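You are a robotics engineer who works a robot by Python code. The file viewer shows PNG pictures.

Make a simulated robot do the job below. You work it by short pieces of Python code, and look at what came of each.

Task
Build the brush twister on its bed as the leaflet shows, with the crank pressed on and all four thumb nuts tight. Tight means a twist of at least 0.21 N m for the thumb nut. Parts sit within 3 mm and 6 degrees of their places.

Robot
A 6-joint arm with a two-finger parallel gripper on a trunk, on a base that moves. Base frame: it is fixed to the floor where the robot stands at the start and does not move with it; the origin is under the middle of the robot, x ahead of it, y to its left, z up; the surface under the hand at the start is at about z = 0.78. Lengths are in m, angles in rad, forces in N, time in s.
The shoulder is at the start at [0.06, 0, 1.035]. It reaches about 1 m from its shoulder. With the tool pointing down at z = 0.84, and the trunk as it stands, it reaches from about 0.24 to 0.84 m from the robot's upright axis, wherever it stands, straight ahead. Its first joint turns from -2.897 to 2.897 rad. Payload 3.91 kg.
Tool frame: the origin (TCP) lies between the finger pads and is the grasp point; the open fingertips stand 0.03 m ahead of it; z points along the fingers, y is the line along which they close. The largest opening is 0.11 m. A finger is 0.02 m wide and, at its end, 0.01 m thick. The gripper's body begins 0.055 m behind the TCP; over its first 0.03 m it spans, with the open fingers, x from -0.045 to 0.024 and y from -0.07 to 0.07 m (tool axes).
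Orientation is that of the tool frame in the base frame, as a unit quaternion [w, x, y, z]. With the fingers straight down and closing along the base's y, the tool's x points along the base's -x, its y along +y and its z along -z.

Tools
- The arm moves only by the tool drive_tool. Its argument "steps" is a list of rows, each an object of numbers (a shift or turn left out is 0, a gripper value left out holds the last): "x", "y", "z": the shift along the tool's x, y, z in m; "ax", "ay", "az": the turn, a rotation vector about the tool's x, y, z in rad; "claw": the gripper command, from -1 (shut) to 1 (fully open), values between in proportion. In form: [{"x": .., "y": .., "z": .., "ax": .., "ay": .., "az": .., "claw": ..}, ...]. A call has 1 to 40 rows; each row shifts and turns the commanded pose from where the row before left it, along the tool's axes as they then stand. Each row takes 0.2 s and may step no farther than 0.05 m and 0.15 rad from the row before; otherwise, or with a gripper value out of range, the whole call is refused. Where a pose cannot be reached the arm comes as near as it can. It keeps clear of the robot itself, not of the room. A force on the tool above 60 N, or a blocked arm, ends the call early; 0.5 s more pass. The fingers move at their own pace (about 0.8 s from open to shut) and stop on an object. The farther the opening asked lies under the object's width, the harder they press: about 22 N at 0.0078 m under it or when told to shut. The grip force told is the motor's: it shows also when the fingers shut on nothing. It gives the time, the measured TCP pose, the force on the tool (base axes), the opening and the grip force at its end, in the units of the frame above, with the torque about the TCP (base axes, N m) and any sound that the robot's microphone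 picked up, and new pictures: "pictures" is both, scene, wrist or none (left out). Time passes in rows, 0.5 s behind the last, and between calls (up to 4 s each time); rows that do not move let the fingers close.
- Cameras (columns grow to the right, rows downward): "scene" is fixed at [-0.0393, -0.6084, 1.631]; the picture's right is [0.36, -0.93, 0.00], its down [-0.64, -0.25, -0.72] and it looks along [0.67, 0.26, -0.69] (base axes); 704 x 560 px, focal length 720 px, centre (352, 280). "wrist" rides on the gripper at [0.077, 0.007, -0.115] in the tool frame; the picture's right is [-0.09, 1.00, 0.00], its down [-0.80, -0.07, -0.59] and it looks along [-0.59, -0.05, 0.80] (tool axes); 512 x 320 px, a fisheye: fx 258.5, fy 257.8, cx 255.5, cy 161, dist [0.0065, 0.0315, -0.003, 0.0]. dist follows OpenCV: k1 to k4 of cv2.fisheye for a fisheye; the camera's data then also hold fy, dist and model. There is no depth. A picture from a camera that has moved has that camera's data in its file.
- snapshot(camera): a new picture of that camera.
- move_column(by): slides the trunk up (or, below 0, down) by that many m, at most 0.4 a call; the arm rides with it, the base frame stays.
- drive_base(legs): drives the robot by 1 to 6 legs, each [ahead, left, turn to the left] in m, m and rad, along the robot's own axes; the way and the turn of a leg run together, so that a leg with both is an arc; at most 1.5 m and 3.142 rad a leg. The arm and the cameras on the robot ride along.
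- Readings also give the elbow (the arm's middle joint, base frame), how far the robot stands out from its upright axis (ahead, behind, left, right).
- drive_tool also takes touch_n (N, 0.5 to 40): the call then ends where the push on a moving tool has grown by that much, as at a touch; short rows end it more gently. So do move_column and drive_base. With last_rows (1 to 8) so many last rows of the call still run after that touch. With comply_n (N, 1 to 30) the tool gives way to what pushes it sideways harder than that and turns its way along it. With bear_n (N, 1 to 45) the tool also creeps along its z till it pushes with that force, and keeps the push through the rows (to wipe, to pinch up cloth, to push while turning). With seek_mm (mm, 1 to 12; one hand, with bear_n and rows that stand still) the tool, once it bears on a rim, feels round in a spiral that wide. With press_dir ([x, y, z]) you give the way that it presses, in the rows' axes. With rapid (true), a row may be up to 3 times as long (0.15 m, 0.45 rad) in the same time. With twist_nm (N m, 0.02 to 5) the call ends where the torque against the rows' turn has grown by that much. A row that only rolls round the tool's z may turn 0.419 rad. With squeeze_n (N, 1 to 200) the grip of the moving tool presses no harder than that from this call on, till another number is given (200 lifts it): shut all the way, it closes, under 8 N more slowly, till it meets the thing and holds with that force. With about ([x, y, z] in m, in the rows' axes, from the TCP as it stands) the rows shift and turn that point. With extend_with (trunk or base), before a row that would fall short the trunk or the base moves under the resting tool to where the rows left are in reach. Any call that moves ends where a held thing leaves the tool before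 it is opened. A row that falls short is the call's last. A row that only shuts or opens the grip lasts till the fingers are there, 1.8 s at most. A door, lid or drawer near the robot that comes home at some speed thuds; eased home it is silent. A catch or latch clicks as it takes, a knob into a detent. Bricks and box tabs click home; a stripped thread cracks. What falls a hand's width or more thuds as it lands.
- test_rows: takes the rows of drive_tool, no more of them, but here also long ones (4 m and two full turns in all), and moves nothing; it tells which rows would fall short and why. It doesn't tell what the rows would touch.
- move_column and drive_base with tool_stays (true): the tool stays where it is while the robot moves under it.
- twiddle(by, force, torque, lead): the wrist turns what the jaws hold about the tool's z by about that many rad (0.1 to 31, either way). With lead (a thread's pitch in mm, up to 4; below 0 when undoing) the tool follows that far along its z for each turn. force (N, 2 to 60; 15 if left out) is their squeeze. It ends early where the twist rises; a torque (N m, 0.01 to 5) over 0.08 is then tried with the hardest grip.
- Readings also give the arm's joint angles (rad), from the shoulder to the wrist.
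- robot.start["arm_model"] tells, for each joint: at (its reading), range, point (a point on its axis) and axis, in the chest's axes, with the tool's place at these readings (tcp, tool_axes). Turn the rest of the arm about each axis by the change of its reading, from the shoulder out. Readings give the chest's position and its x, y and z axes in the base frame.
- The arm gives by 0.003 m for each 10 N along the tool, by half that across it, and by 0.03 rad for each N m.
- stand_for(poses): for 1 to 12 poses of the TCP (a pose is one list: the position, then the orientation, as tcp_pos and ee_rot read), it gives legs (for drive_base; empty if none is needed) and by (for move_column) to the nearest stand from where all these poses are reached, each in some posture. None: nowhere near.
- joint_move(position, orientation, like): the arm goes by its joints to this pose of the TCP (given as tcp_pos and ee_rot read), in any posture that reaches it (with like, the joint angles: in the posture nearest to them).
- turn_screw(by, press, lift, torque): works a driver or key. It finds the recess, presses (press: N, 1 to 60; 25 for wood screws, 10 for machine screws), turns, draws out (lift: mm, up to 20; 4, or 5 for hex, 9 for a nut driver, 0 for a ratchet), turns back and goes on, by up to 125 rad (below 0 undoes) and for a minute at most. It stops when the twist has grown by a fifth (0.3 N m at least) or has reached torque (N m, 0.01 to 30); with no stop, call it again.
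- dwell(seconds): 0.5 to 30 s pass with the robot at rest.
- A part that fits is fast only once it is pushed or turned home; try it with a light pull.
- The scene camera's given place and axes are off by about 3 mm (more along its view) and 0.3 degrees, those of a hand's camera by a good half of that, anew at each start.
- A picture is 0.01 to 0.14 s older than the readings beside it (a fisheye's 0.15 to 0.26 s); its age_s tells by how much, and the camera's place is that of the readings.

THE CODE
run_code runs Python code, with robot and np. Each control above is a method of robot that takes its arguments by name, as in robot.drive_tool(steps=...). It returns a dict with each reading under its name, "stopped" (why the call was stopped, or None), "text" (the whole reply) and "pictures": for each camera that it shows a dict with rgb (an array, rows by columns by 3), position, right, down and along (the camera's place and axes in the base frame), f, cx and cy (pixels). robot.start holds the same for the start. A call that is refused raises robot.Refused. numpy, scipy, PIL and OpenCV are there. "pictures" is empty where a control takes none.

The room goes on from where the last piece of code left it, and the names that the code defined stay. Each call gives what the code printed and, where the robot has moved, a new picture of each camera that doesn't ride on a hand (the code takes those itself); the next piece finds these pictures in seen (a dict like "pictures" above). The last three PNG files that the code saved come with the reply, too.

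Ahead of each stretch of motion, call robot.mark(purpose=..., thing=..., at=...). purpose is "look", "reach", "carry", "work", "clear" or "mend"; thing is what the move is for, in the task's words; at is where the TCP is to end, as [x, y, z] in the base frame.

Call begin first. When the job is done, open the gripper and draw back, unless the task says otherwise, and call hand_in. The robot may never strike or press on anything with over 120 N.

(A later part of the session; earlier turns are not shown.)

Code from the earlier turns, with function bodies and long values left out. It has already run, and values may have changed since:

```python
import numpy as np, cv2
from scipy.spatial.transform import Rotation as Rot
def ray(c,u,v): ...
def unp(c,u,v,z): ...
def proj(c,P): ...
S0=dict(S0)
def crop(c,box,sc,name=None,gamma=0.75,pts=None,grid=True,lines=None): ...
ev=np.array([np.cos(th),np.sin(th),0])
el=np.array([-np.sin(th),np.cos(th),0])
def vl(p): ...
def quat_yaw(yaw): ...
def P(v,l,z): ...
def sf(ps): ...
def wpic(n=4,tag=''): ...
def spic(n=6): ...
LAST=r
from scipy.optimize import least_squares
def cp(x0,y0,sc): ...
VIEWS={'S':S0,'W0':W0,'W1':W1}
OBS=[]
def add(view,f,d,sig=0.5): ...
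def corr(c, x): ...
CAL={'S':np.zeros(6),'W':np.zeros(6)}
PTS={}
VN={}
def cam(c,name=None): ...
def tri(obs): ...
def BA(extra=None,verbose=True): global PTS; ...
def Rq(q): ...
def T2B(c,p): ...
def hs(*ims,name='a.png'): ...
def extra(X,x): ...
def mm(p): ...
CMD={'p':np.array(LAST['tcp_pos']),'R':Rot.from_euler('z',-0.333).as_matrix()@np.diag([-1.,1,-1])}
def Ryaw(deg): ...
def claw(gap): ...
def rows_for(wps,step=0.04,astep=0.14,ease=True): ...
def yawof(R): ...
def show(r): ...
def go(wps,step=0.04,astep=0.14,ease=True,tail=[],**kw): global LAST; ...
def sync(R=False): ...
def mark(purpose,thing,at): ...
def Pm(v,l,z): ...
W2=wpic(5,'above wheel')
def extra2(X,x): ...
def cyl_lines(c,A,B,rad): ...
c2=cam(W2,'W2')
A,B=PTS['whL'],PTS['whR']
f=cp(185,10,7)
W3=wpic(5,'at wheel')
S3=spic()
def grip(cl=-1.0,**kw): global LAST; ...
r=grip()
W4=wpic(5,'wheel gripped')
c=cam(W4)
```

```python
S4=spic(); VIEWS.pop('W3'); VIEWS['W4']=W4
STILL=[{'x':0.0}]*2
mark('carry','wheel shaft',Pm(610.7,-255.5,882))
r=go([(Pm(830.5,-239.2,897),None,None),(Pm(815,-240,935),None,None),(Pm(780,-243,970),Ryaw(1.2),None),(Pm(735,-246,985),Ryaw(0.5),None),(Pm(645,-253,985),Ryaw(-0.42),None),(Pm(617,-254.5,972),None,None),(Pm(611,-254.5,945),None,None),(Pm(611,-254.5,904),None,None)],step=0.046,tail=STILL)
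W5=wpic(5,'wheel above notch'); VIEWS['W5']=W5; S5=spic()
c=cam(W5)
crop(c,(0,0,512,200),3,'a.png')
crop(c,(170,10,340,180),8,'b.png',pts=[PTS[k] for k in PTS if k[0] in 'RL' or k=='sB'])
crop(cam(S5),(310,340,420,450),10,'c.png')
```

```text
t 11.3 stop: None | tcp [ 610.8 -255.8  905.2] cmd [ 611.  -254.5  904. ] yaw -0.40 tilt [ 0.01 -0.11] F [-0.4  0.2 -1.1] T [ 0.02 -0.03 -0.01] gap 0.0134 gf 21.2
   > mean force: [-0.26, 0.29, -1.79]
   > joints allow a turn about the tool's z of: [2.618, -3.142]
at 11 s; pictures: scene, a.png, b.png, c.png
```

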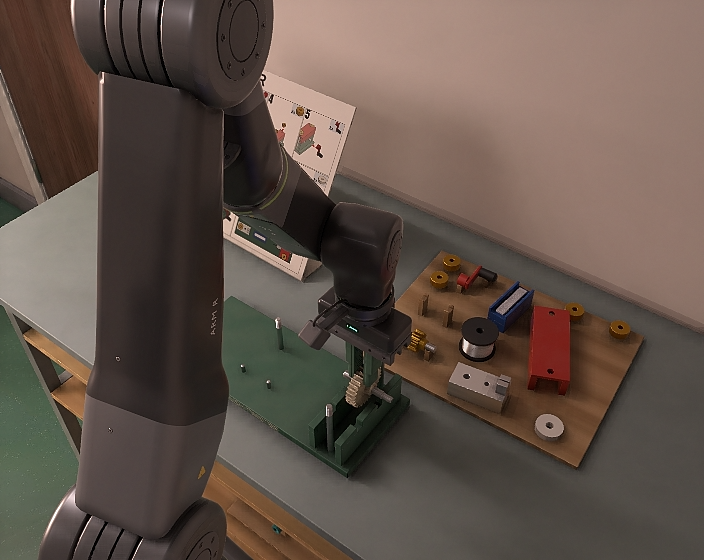

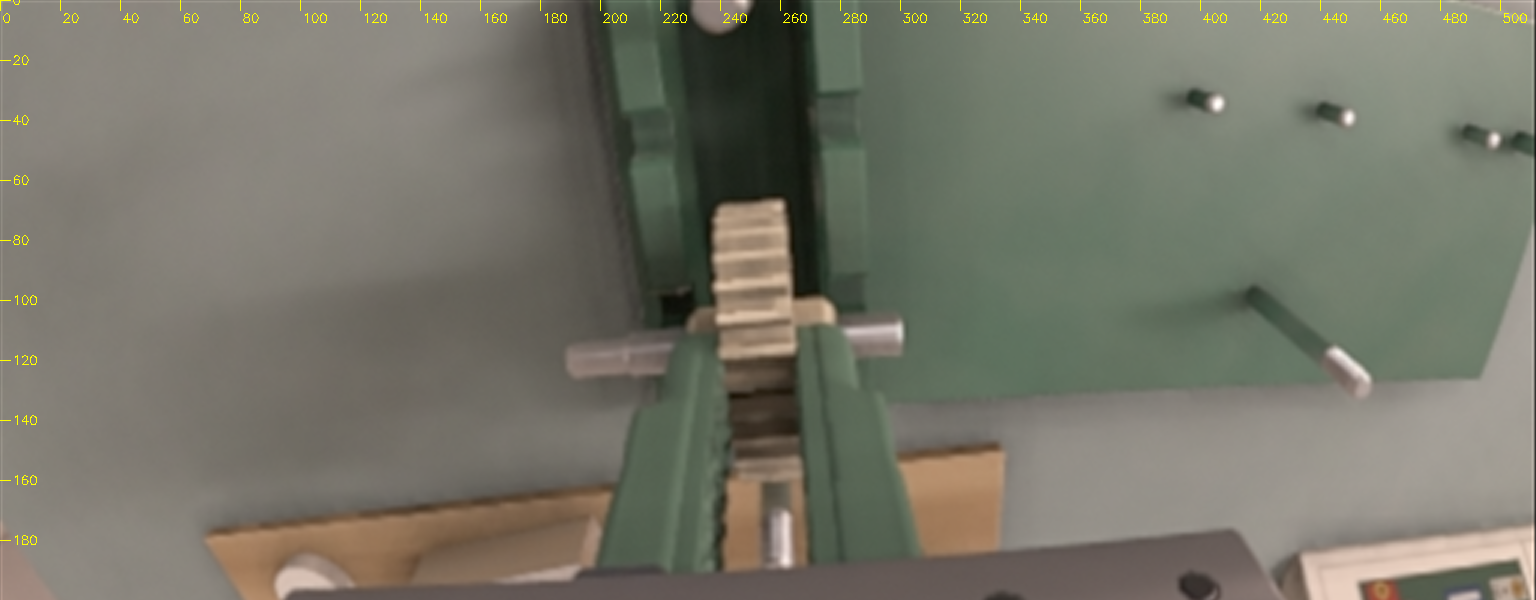

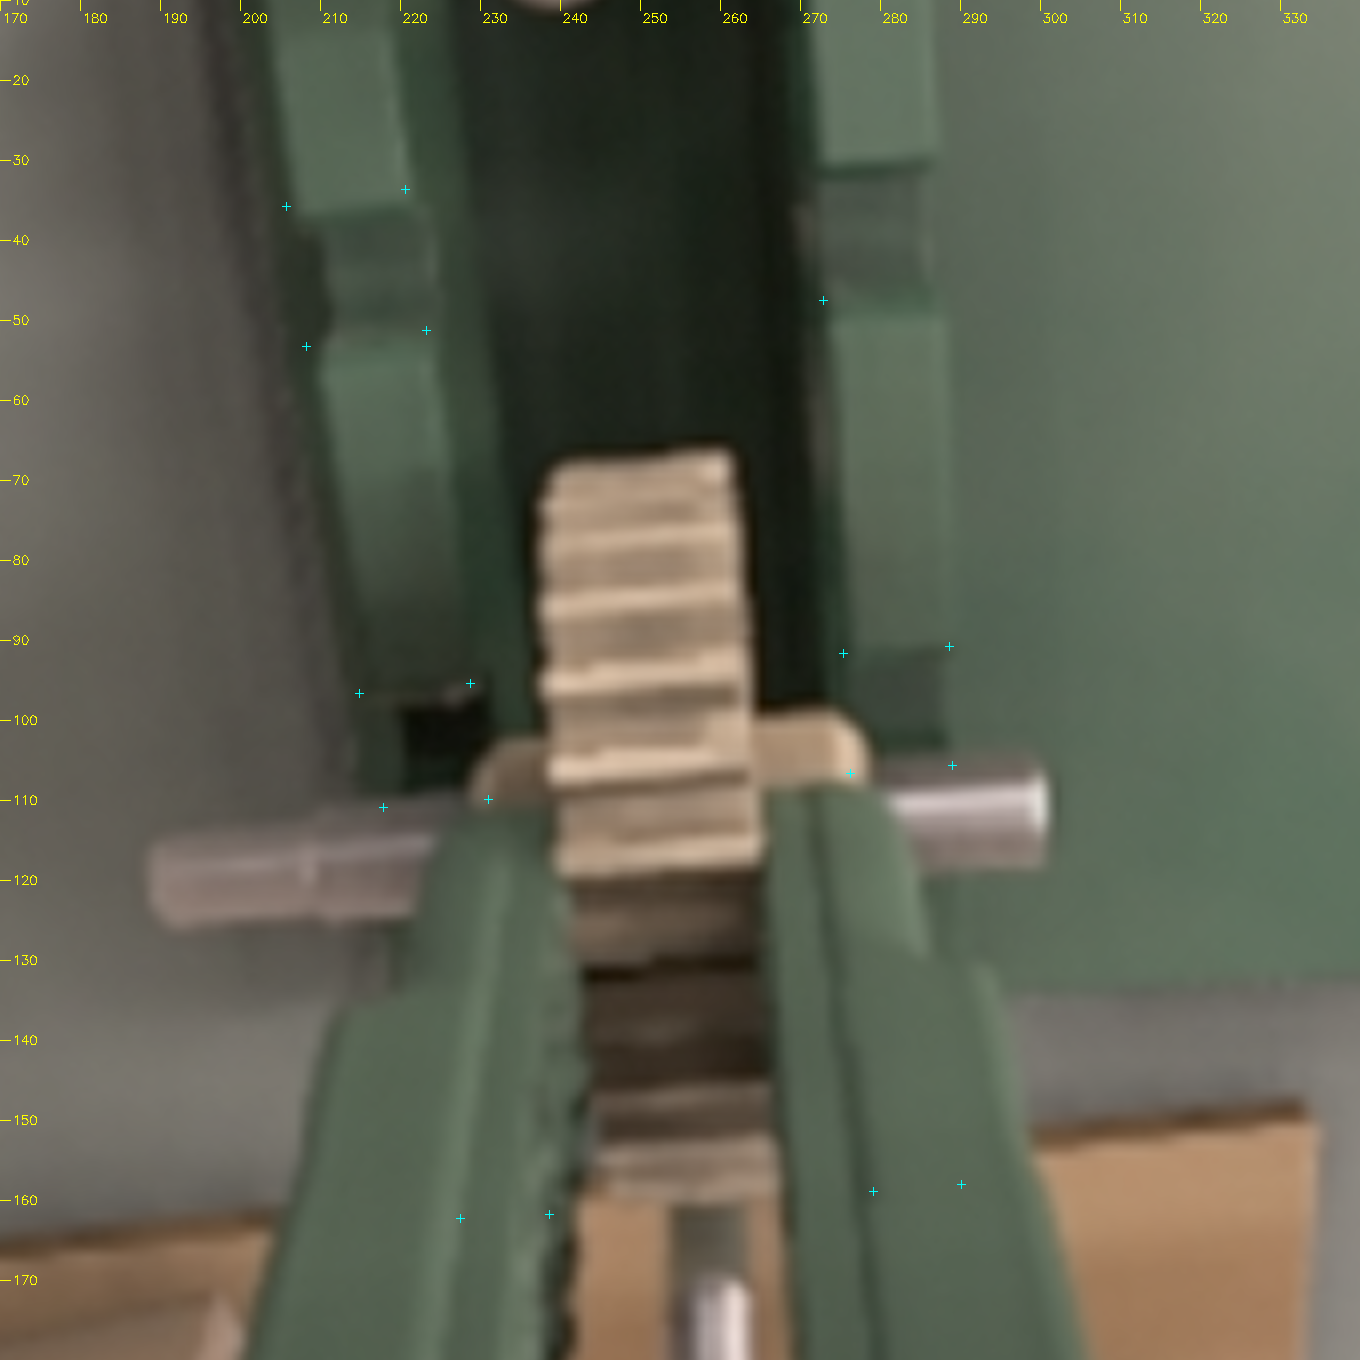

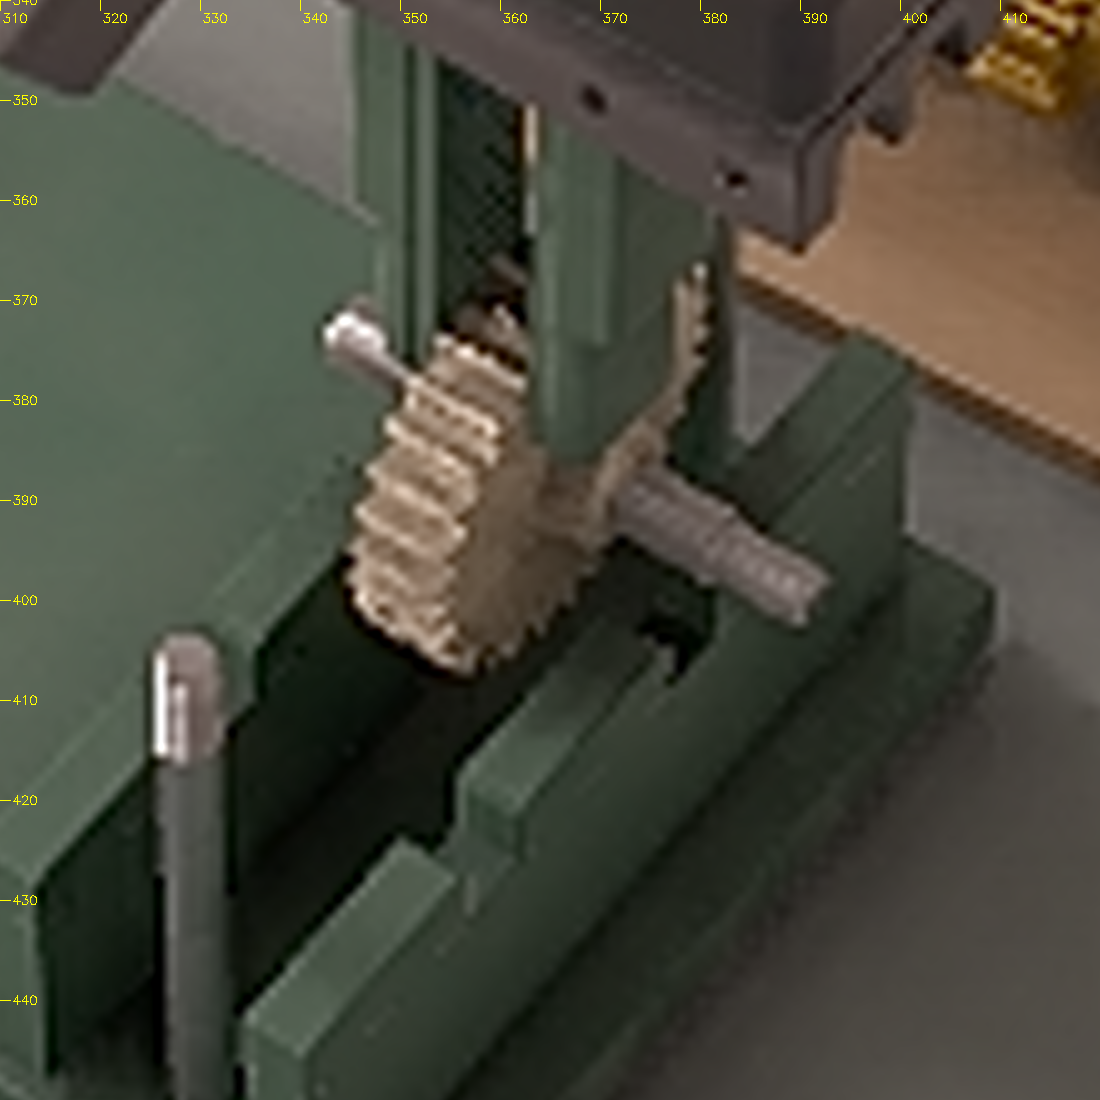

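```python
crop(W5,(380,10,512,145),9,'a.png')
crop(W5,(190,15,305,115),13,'b.png',gamma=0.5)
crop(W4,(0,0,512,200),3,'c.png')
```

```text
at 11 s; pictures: a.png, b.png, c.png
```

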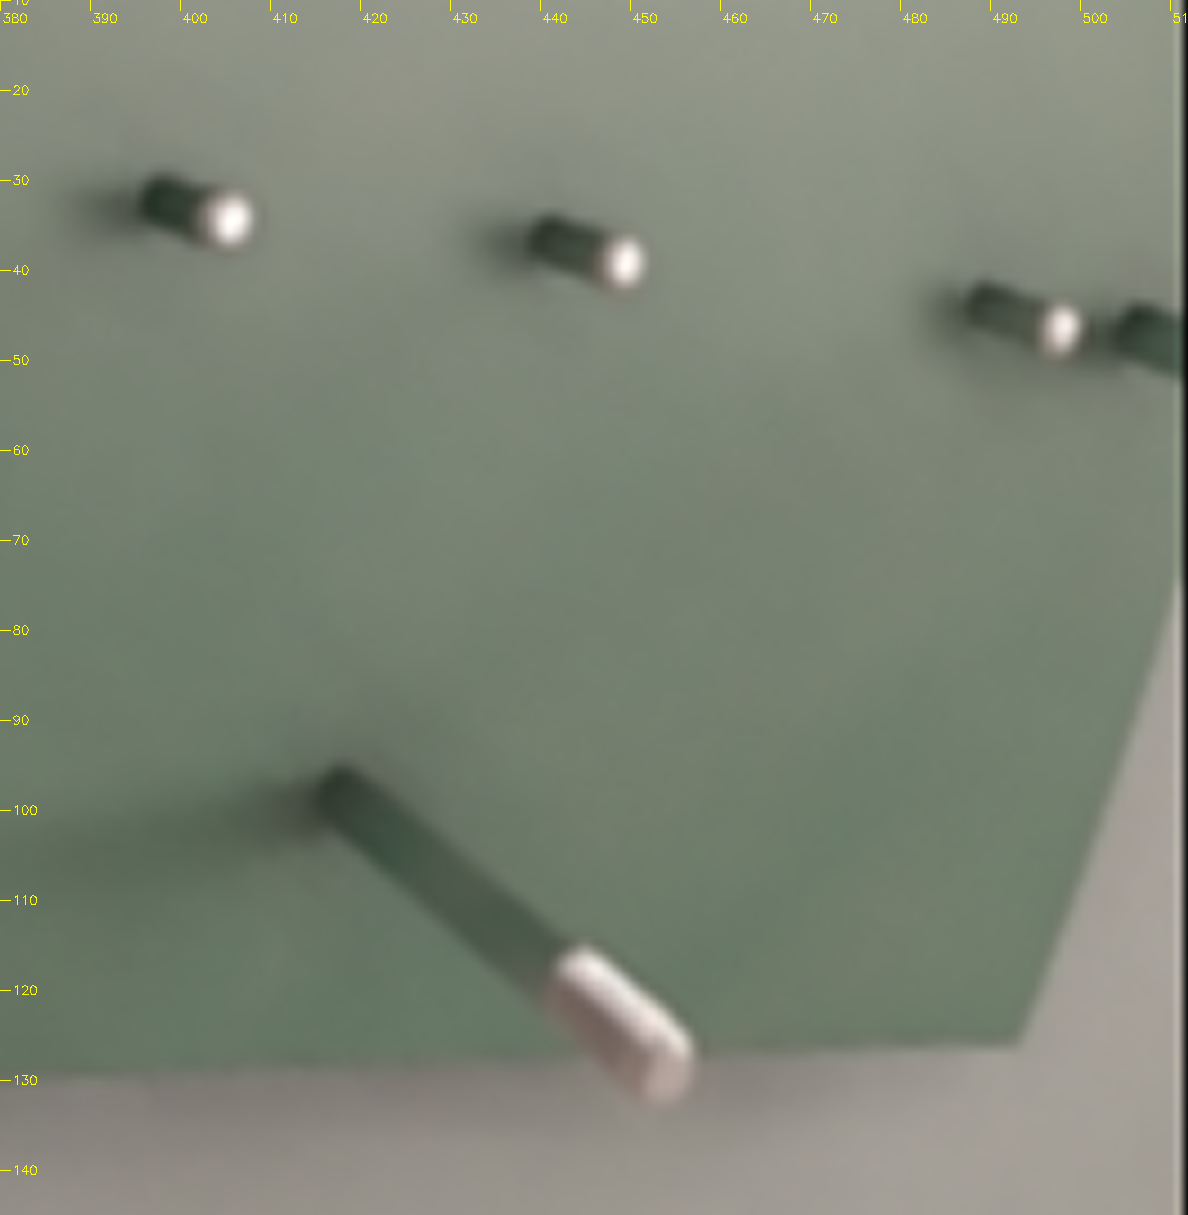

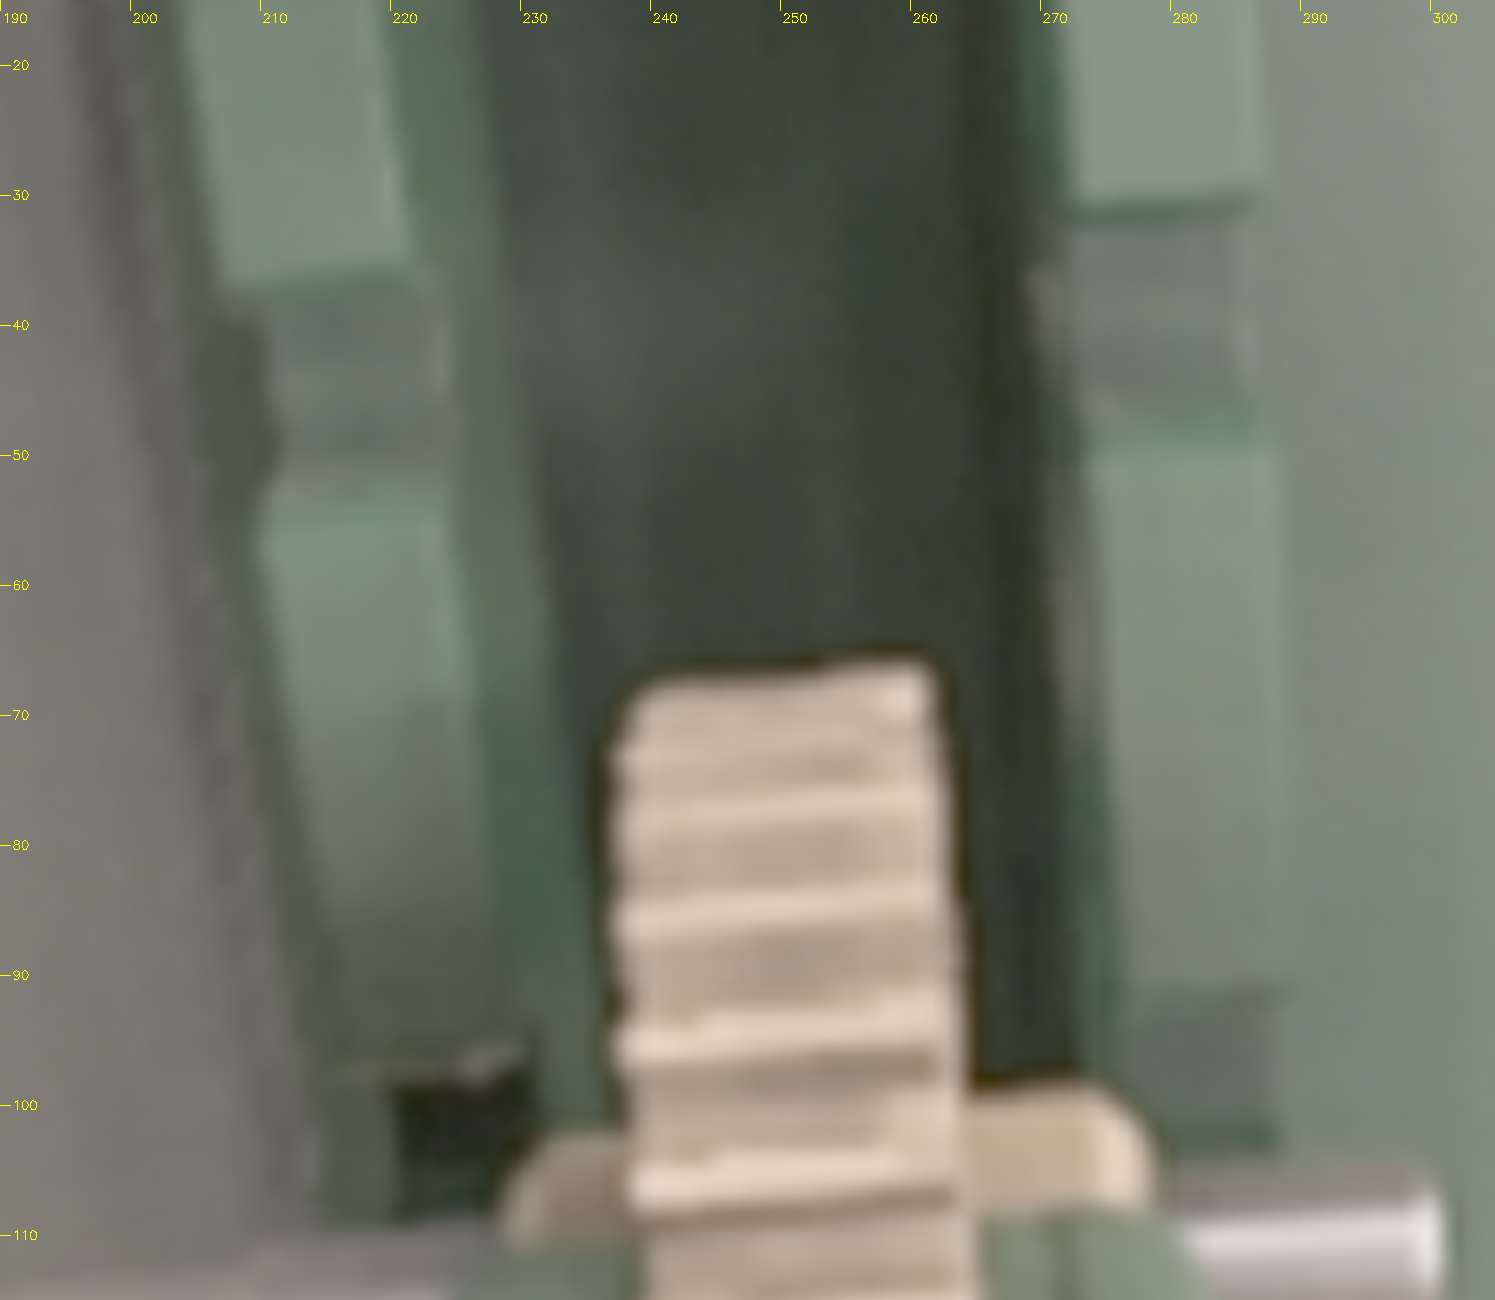

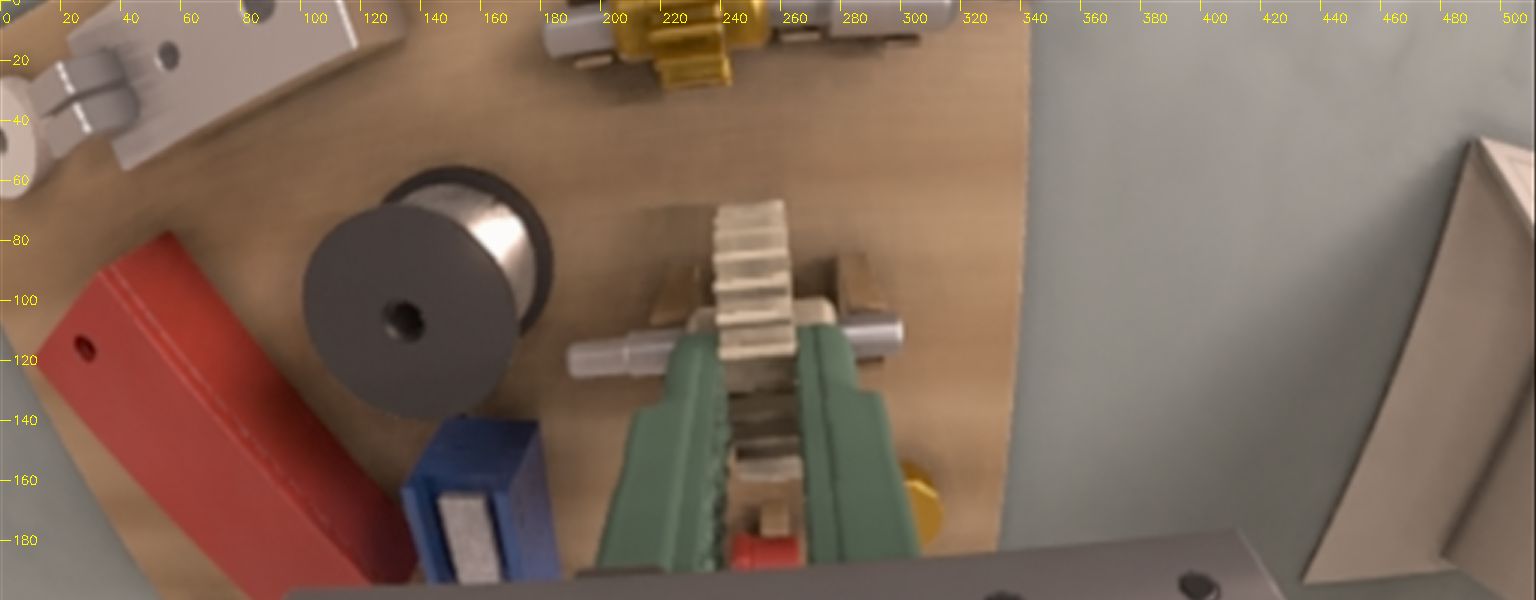

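```python
add('W5',cp(190,15,13),dict(R1R=(220,288),R1L=(410,266),R2R=(256,520),R2L=(444,497),L1R=(1072,207),L1L=(1260,192),L2R=(1094,455),L2L=(1280,440),L3R=(1125,1000),L3L=(1292,982)),0.4)
add('W5',cp(380,10,9),dict(p3=(230,219),p2=(625,262),p1=(1062,328),sS=(668,1073),bedBL=(1020,1046)),0.4)
add('W5',cp(170,10,8),dict(trayFL=(1320,1122)),0.6)
add('W5',cp(0,0,3),dict(trayFR=(206,537)),0.8)
add('W4',cp(0,0,3),dict(tsm=(166,56),tBL=(357,47),tBR=(126,170),spool=(403,320),covN=(85,348),covNR=(38,362),covNL=(101,272),wNL=(485,494),wNR=(440,495)),0.7)
LAG={'W2':(np.array(P(0.208,0.12,-0.086)),0.003)}
import inspect
src_BA=None
def BA(extra=None,verbose=True):
    global PTS
    names=[k for k in dict.fromkeys(o[1] for o in OBS) if sum(o[1]==k for o in OBS)>1]
    wv=[k for k in VIEWS if VIEWS[k].get('model')=='fisheye']
    X0=np.array([tri([(cam(VIEWS[o[0]]),o[2]) for o in OBS if o[1]==k]) for k in names])
    ob=[o for o in OBS if o[1] in names]
    idx={v:[i for i,o in enumerate(ob) if o[0]==v] for v in VIEWS}
    pi=np.array([names.index(o[1]) for o in ob]); uv=np.array([o[2] for o in ob]); sg=np.array([o[3] for o in ob])
    n0=12+6*len(wv)
    sig=np.concatenate([[.002]*3+[.002]*3 if v in ('W2',) else [.0008]*3+[.001]*3 if v in('W0','W1') else [.0004]*3+[.0007]*3 for v in wv])
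    def f(x,raw=False):
        X=x[n0:].reshape(-1,3); e=np.zeros((len(ob),2))
        for v in VIEWS:
            if not idx[v]: continue
            c=corr(VIEWS[v],x[6:12]+x[12+6*wv.index(v):18+6*wv.index(v)]) if v in wv else corr(VIEWS[v],x[:6])
            e[idx[v]]=proj(c,X[pi[idx[v]]])-uv[idx[v]]
        if raw: return e
        pr=[x[:6]/[.003,.003,.005,.005,.005,.005],x[6:12]/[.0018,.0018,.0025,.003,.003,.003],x[12:n0]/sig]
        if extra: pr.append(np.array(extra(dict(zip(names,X)),x)))
        return np.concatenate([(e/sg[:,None]).ravel()]+pr)
    s=least_squares(f,np.concatenate([CAL['S'],CAL['W'],np.zeros(6*len(wv)),X0.ravel()]),loss='soft_l1',f_scale=2,x_scale=0.001)
    x=s.x; CAL['S']=x[:6];CAL['W']=x[6:12]
    for i,v in enumerate(wv): VN[v]=x[12+6*i:18+6*i]
    PTS=dict(zip(names,x[n0:].reshape(-1,3))); e=f(x,True)
    C=np.sqrt(np.diag(np.linalg.inv(s.jac.T@s.jac)))
    print('S',(x[:6]*1e3).round(2),'+-',(C[:6]*1e3).round(1));print('W',(x[6:12]*1e3).round(2),'+-',(C[6:12]*1e3).round(1));print('rms',np.sqrt((e**2).mean()))
    print('bad',[(o[0],o[1],ee.round(1)) for o,ee in zip(ob,e) if np.abs(ee).max()>1.1]); print({k:(v*1e3).round(1).tolist() for k,v in VN.items()})
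    if verbose:
        np.set_printoptions(suppress=True)
        print('; '.join(f"{k} {mm(PTS[k]).tolist()}" for k in names if verbose is True or k in verbose))
BA(extra2); print(extra.g,extra.r.round(1))
c5=cam(W5,'W5'); s5=cam(S5); f=cp(170,10,8); g=cp(310,340,10)
hL=tri([(c5,f(1048,817)),(s5,g(340,323))]); hR=tri([(c5,f(152,884)),(s5,g(815,597))])
print(mm(hL),mm(hR),np.linalg.norm(hL-hR))
for z in (0.857,0.859,0.861):
    print(z,[mm(unp(c5,*f(*q),z))[:2].tolist() for q in [(1048,817),(870,824),(470,852),(152,884)]])
```

```text
S [-2.34  1.57  3.34 -2.16  3.21  2.16] +- [1.6 1.6 0.9 1.7 1.6 0.9]
W [ 1.9  -0.13  1.74 -1.33  1.25  2.08] +- [0.3 0.4 0.8 1.9 1.6 1.2]
rms 0.2533033089472964
bad [('W4', 'covNR', array([-1.5, -0.4]))]
{'W0': [0.5, 0.2, 0.6, 0.0, 0.9, -0.1], 'W1': [-1.0, 0.9, 1.8, -0.6, -0.9, 0.6], 'W2': [0.9, -0.2, 1.6, -0.1, 1.1, -0.7], 'W4': [-0.0, -0.2, -0.2, 0.1, -0.2, 0.1], 'W5': [-0.0, -0.2, -0.3, 0.1, 0.0, -0.1]}
washer [745.2, -475.6, 795.8]; tbig [737.5, -347.3, 816.5]; tsm [742.6, -376.9, 816.5]; tBL [753.8, -324.1, 816.5]; tFL [714.3, -330.8, 816.5]; tFR [728.2, -408.9, 816.5]; spool [817.3, -323.2, 826.9]; covN [812.7, -441.1, 820.6]; covF [919.3, -393.8, 820.6]; R0R [526.8, -281.0, 840.4]; R1L [560.6, -271.4, 840.4]; R1R [560.5, -281.4, 840.4]; R2L [573.2, -271.4, 840.4]; R2R [573.2, -281.5, 840.4]; R3L [606.1, -271.9, 840.4]; R3R [605.8, -282.2, 840.4]; R4L [617.9, -271.9, 840.4]; R4R [617.6, -282.0, 840.4]; R5L [666.5, -272.6, 840.4]; R5R [666.1, -282.1, 840.4]; L0R [527.0, -237.0, 840.4]; L2R [574.3, -237.5, 840.4]; L3L [605.7, -228.4, 840.4]; L3R [606.0, -237.8, 840.4]; L4L [618.3, -228.7, 840.4]; L4R [618.4, -238.2, 840.4]; L5L [666.7, -228.9, 840.4]; L5R [666.7, -238.2, 840.4]; trayFL [701.0, -172.6, 784.9]; bedFR [523.1, -293.8, 792.2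]; bedBR [671.2, -296.1, 792.3]; sF [538.4, -254.2, 890.1]; sB [654.4, -255.0, 890.1]; bedFL [525.0, 54.7, 792.3]; bedBL [674.8, 53.8, 792.3]; sL [569.5, 30.1, 838.7]; sS [635.6, -85.6, 858.4]; p1 [569.5, 0.6, 805.9]; p2 [569.0, -69.2, 805.7]; p3 [568.6, -119.4, 805.9]; tBR [767.6, -402.9, 815.5]; covNR [813.4, -469.6, 820.6]; covNL [791.4, -421.4, 820.6]; trayFR [714.2, -532.7, 784.9]; wNL [874.6, -319.4, 819.7]; wNR [873.4, -333.4, 819.7]; wFL [943.8, -327.1, 819.7]; wFR [942.1, -341.6, 819.7]; nut2 [901.2, -204.2, 806.0]; nut1 [948.6, -199.8, 806.0]; trayBL [981.4, -162.0, 784.9]; whR [833.4, -284.0, 823.9]; whL [831.1, -206.3, 823.9]; spR [760.4, -282.6, 809.0]
0.8176083165032814 [-0.  -0.1  0.1  0.5  0.3 -0.2 -0.1  0.3  0.1 -0.1 -0.5  0.1  0.8 -0.2
 -0.4  0.1 -0.6  0.6 -0.7 -0.1  0.7  0.3  0.6  0.7 -0.  -0.2  0.4]
[ 614.4 -222.3  857.4] [ 612.9 -300.5  858.8] 0.07823494790751613
0.857 [[615.4, -222.5], [614.9, -237.9], [614.3, -272.4], [614.2, -301.2]]
0.859 [[614.4, -222.8], [613.9, -238.0], [613.3, -272.1], [613.2, -300.5]]
0.861 [[613.4, -223.1], [612.9, -238.1], [612.4, -271.8], [612.2, -299.8]]
at 11 s; pictures: none, as the robot has not moved
```

```python
r=go([(Pm(609.3,-254.4,899),Ryaw(-0.2),None),(Pm(609.3,-254.4,877),None,None)],step=0.004,touch_n=4,tail=STILL)
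W6=wpic(4); S6=spic()
hs(crop(cam(W6),(170,10,340,180),5),crop(cam(S6),(310,340,420,450),8))
```

```text
t 13.2 stop: stopped in row 7: the force on the tool changed by as much as was asked; the commanded pose now lies on the row's line, as far along as the tool got | tcp [ 610.4 -256.2  887.9] cmd [ 609.3 -254.4  877. ] yaw -0.40 tilt [ 0.13 -0.1 ] F [ 1.6 -1.7 -0.9] T [-0.05 -0.04 -0.01] gap 0.0134 gf 22.1
   > joints allow a turn about the tool's z of: [2.793, -3.142]
   > stopped in row 7: the force on the tool changed by as much as was asked; the commanded pose now lies on the row's line, as far along as the tool got
at 13 s; pictures: scene, a.png
```

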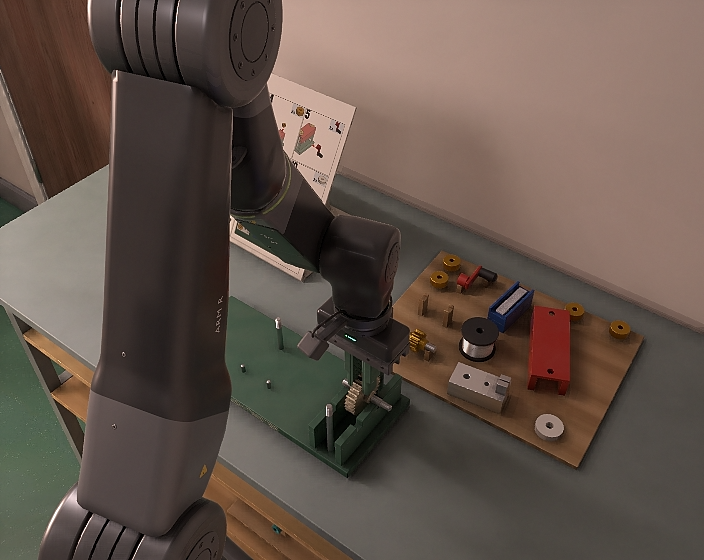

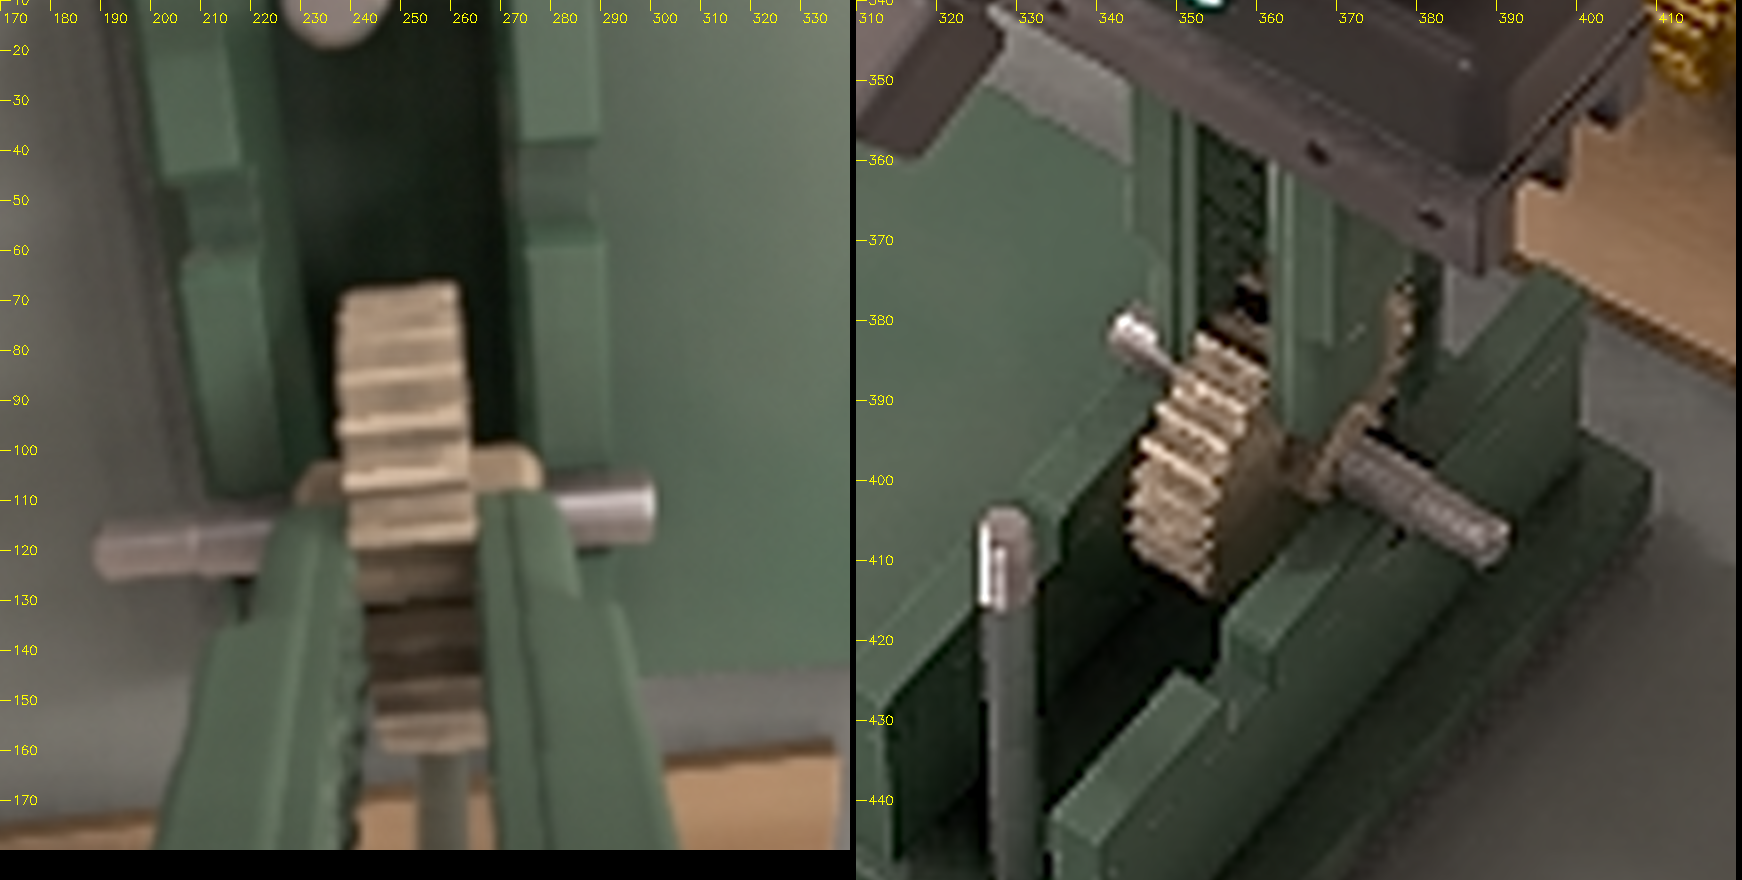

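```python
CMD['p']=Pm(609.3,-254.4,886.9)
r=go([(Pm(610.2,-254.9,885.5),None,None),(Pm(610.2,-254.9,877),None,None)],step=0.002,touch_n=6,tail=STILL)
W6=wpic(4); S6=spic()
hs(crop(cam(W6),(170,10,340,180),5),crop(cam(S6),(310,340,420,450),8))
```

```text
t 15.1 stop: stopped in row 7: the force on the tool changed by as much as was asked; the commanded pose now lies on the row's line, as far along as the tool got | tcp [ 609.9 -256.5  882.2] cmd [ 610.2 -254.9  877. ] yaw -0.40 tilt [ 0.01 -0.11] F [ 0.3  0.4 -1.2] T [ 0.02 -0.03 -0.01] gap 0.0134 gf 22.2
   > joints allow a turn about the tool's z of: [2.618, -3.142]
   > stopped in row 7: the force on the tool changed by as much as was asked; the commanded pose now lies on the row's line, as far along as the tool got
at 15 s; pictures: scene, a.png
```

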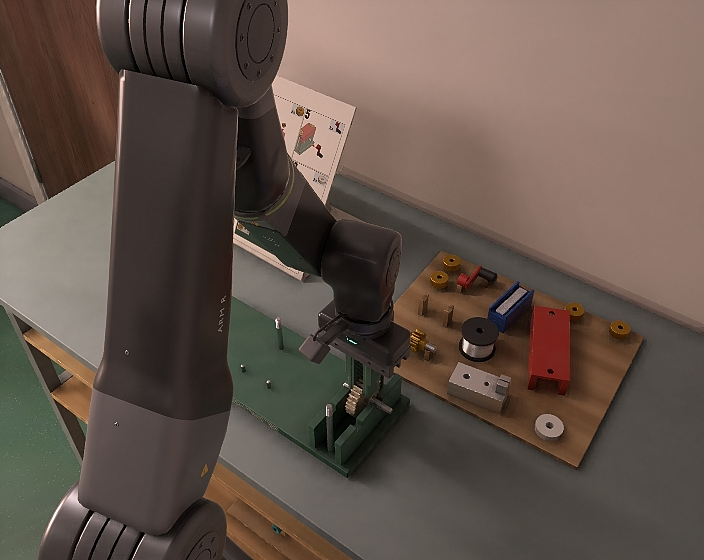

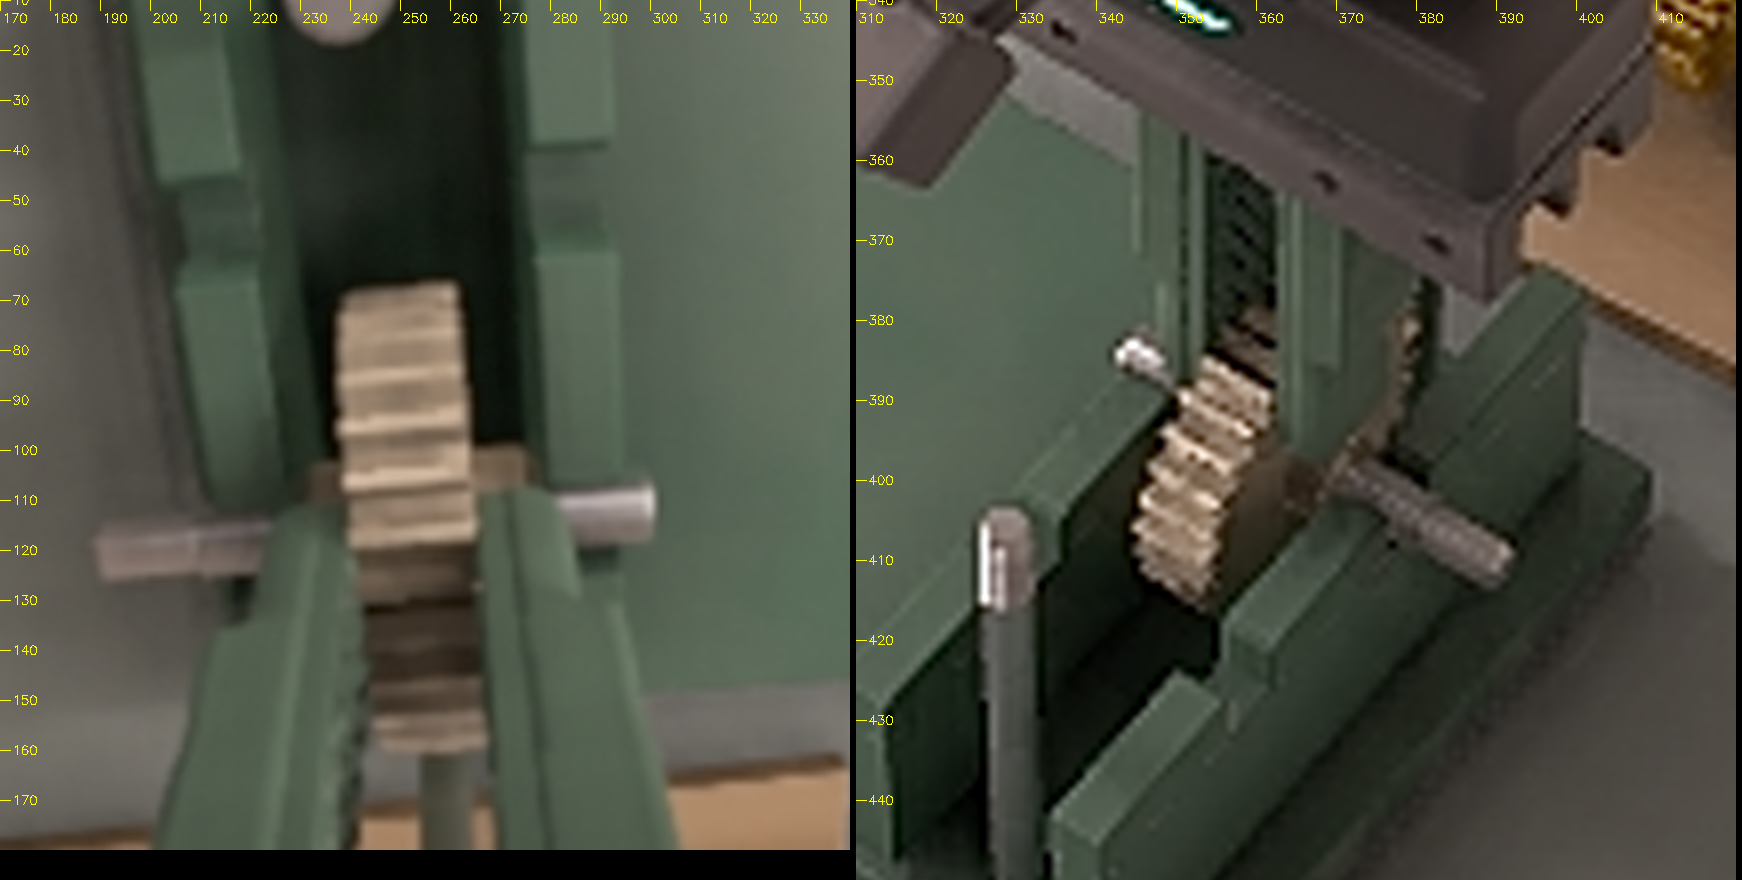

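```python
VIEWS['W6']=W6
crop(W4,(170,0,330,45),10,'a.png'); crop(W2,(190,0,330,45),11,'b.png')
crop(S0,(368,308,445,365),18,'c.png',gamma=0.8)
```

```text
at 15 s; pictures: a.png, b.png, c.png
```

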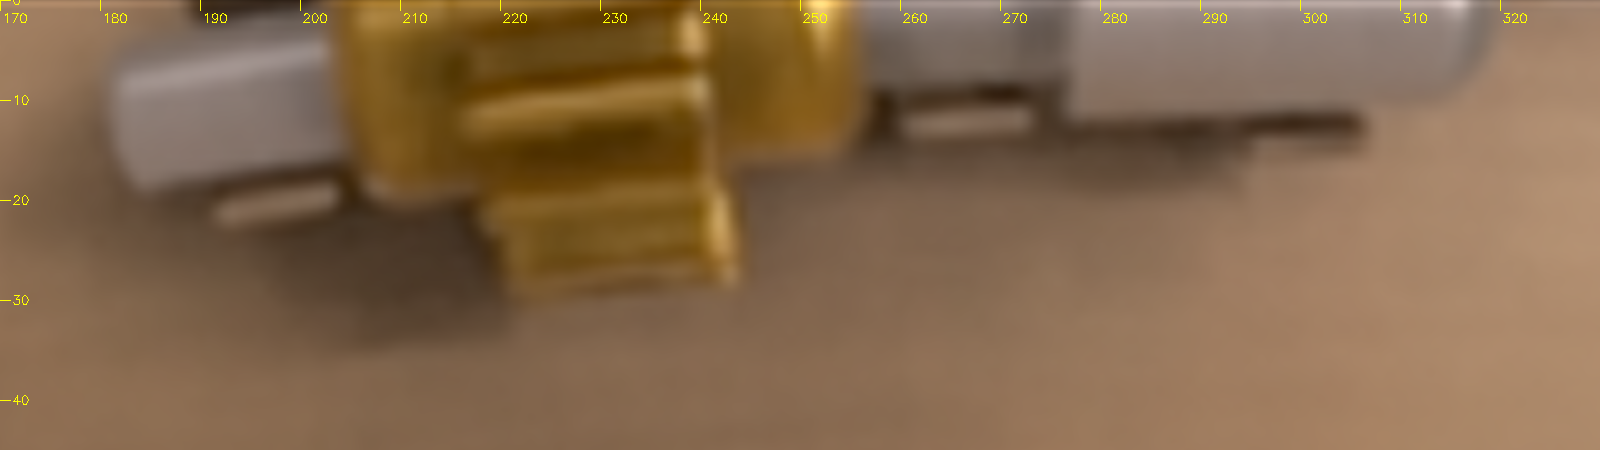

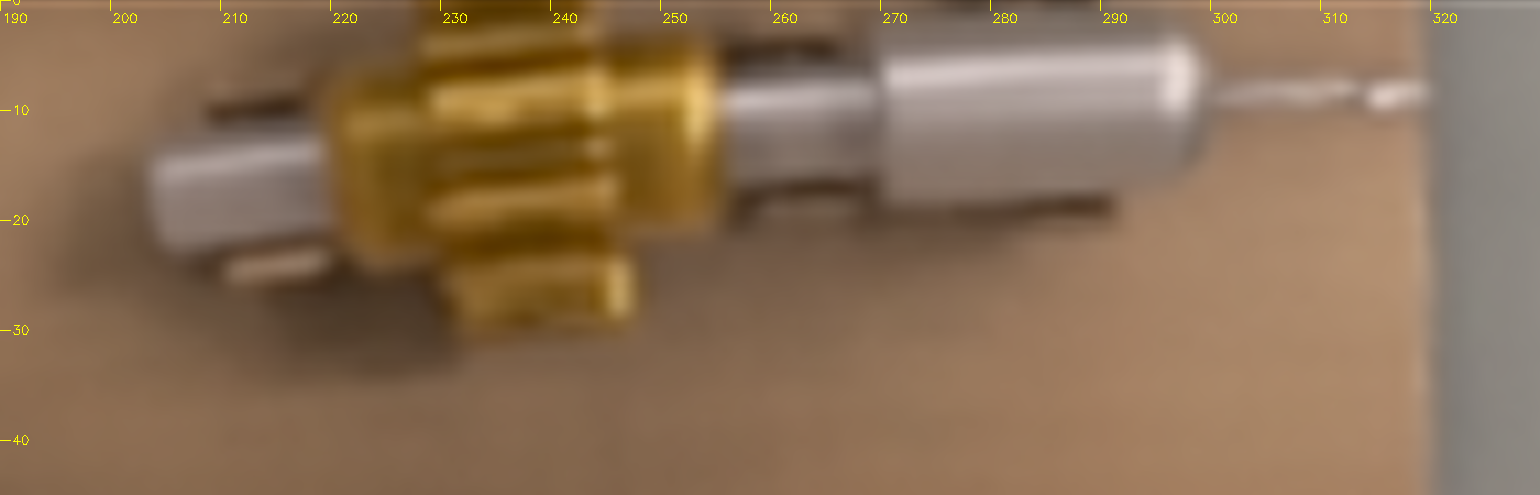

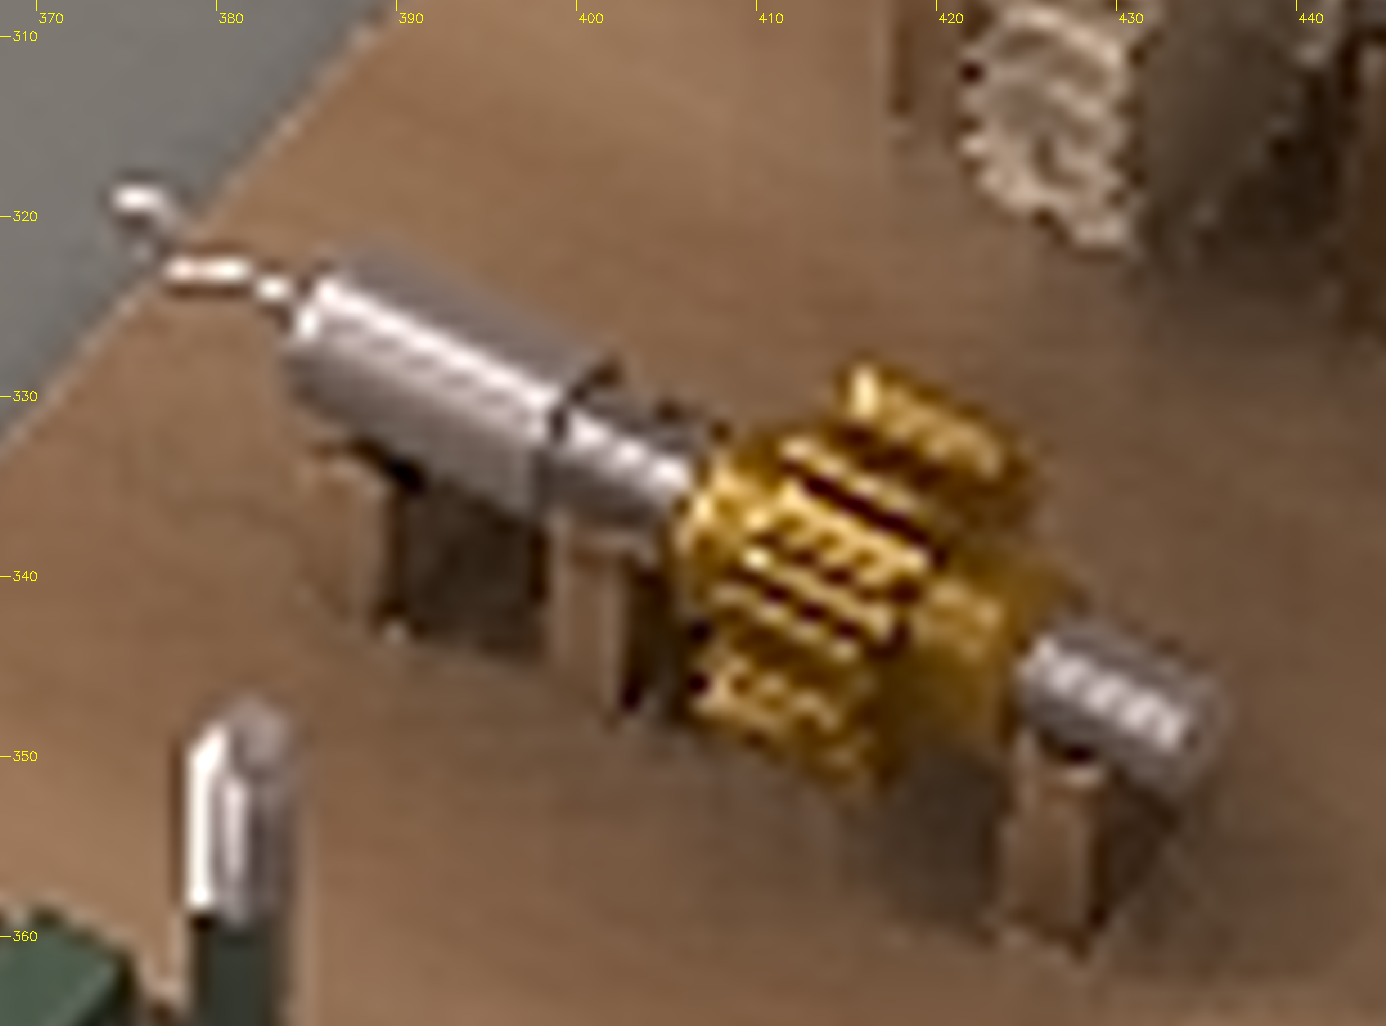

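```python
VIEWS.pop('W6')
c2=cam(W2,'W2');c4=cam(W4,'W4');cS=cam(S0);f4=cp(170,0,10);f2=cp(190,0,11);g=cp(368,308,18)
spR=tri([(c2,f2(158,192)),(c4,f4(118,122)),(cS,g(1195,732))]); print(mm(spR))
hk=tri([(c2,f2(1225,97)),(cS,g(282,292))]); print('hook root',mm(hk))
for z in (0.807,0.809):
    print(z,[mm(unp(c2,*f2(*q),z))[:2].tolist() for q in [(158,192),(335,172),(425,160),(612,140),(725,130),(880,118),(1203,97)]])
def spindle_lines(c,ctr,yaw):
    a=Rot.from_euler('z',np.radians(yaw)).apply(el); L=[]
    for s0,s1,rad in [(-32,-16,5),(-16,-7,8),(-7,7,17),(7,16,8),(16,29,5),(29,56,8)]: L+=cyl_lines(c,ctr+a*s0/1e3,ctr+a*s1/1e3,rad/1e3)
    return L
ctr=Pm(759.3,-250.7,808)
hs(crop(cS,(368,308,445,365),10,lines=spindle_lines(cS,ctr,2)),crop(c2,(190,0,330,45),6,lines=spindle_lines(c2,ctr,2)))
crop(c4,(170,0,330,45),10,'b.png',lines=spindle_lines(c4,ctr,2))
```

```text
[ 759.5 -281.9  810.4]
hook root [ 756.4 -192.5  809.2]
0.807 [[759.6, -282.5], [759.6, -267.3], [759.3, -259.6], [758.8, -244.0], [758.5, -234.5], [758.1, -221.6], [756.8, -194.5]]
0.809 [[759.5, -282.1], [759.4, -267.0], [759.1, -259.4], [758.7, -243.9], [758.4, -234.5], [758.0, -221.7], [756.6, -194.9]]
at 15 s; pictures: a.png, b.png
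```

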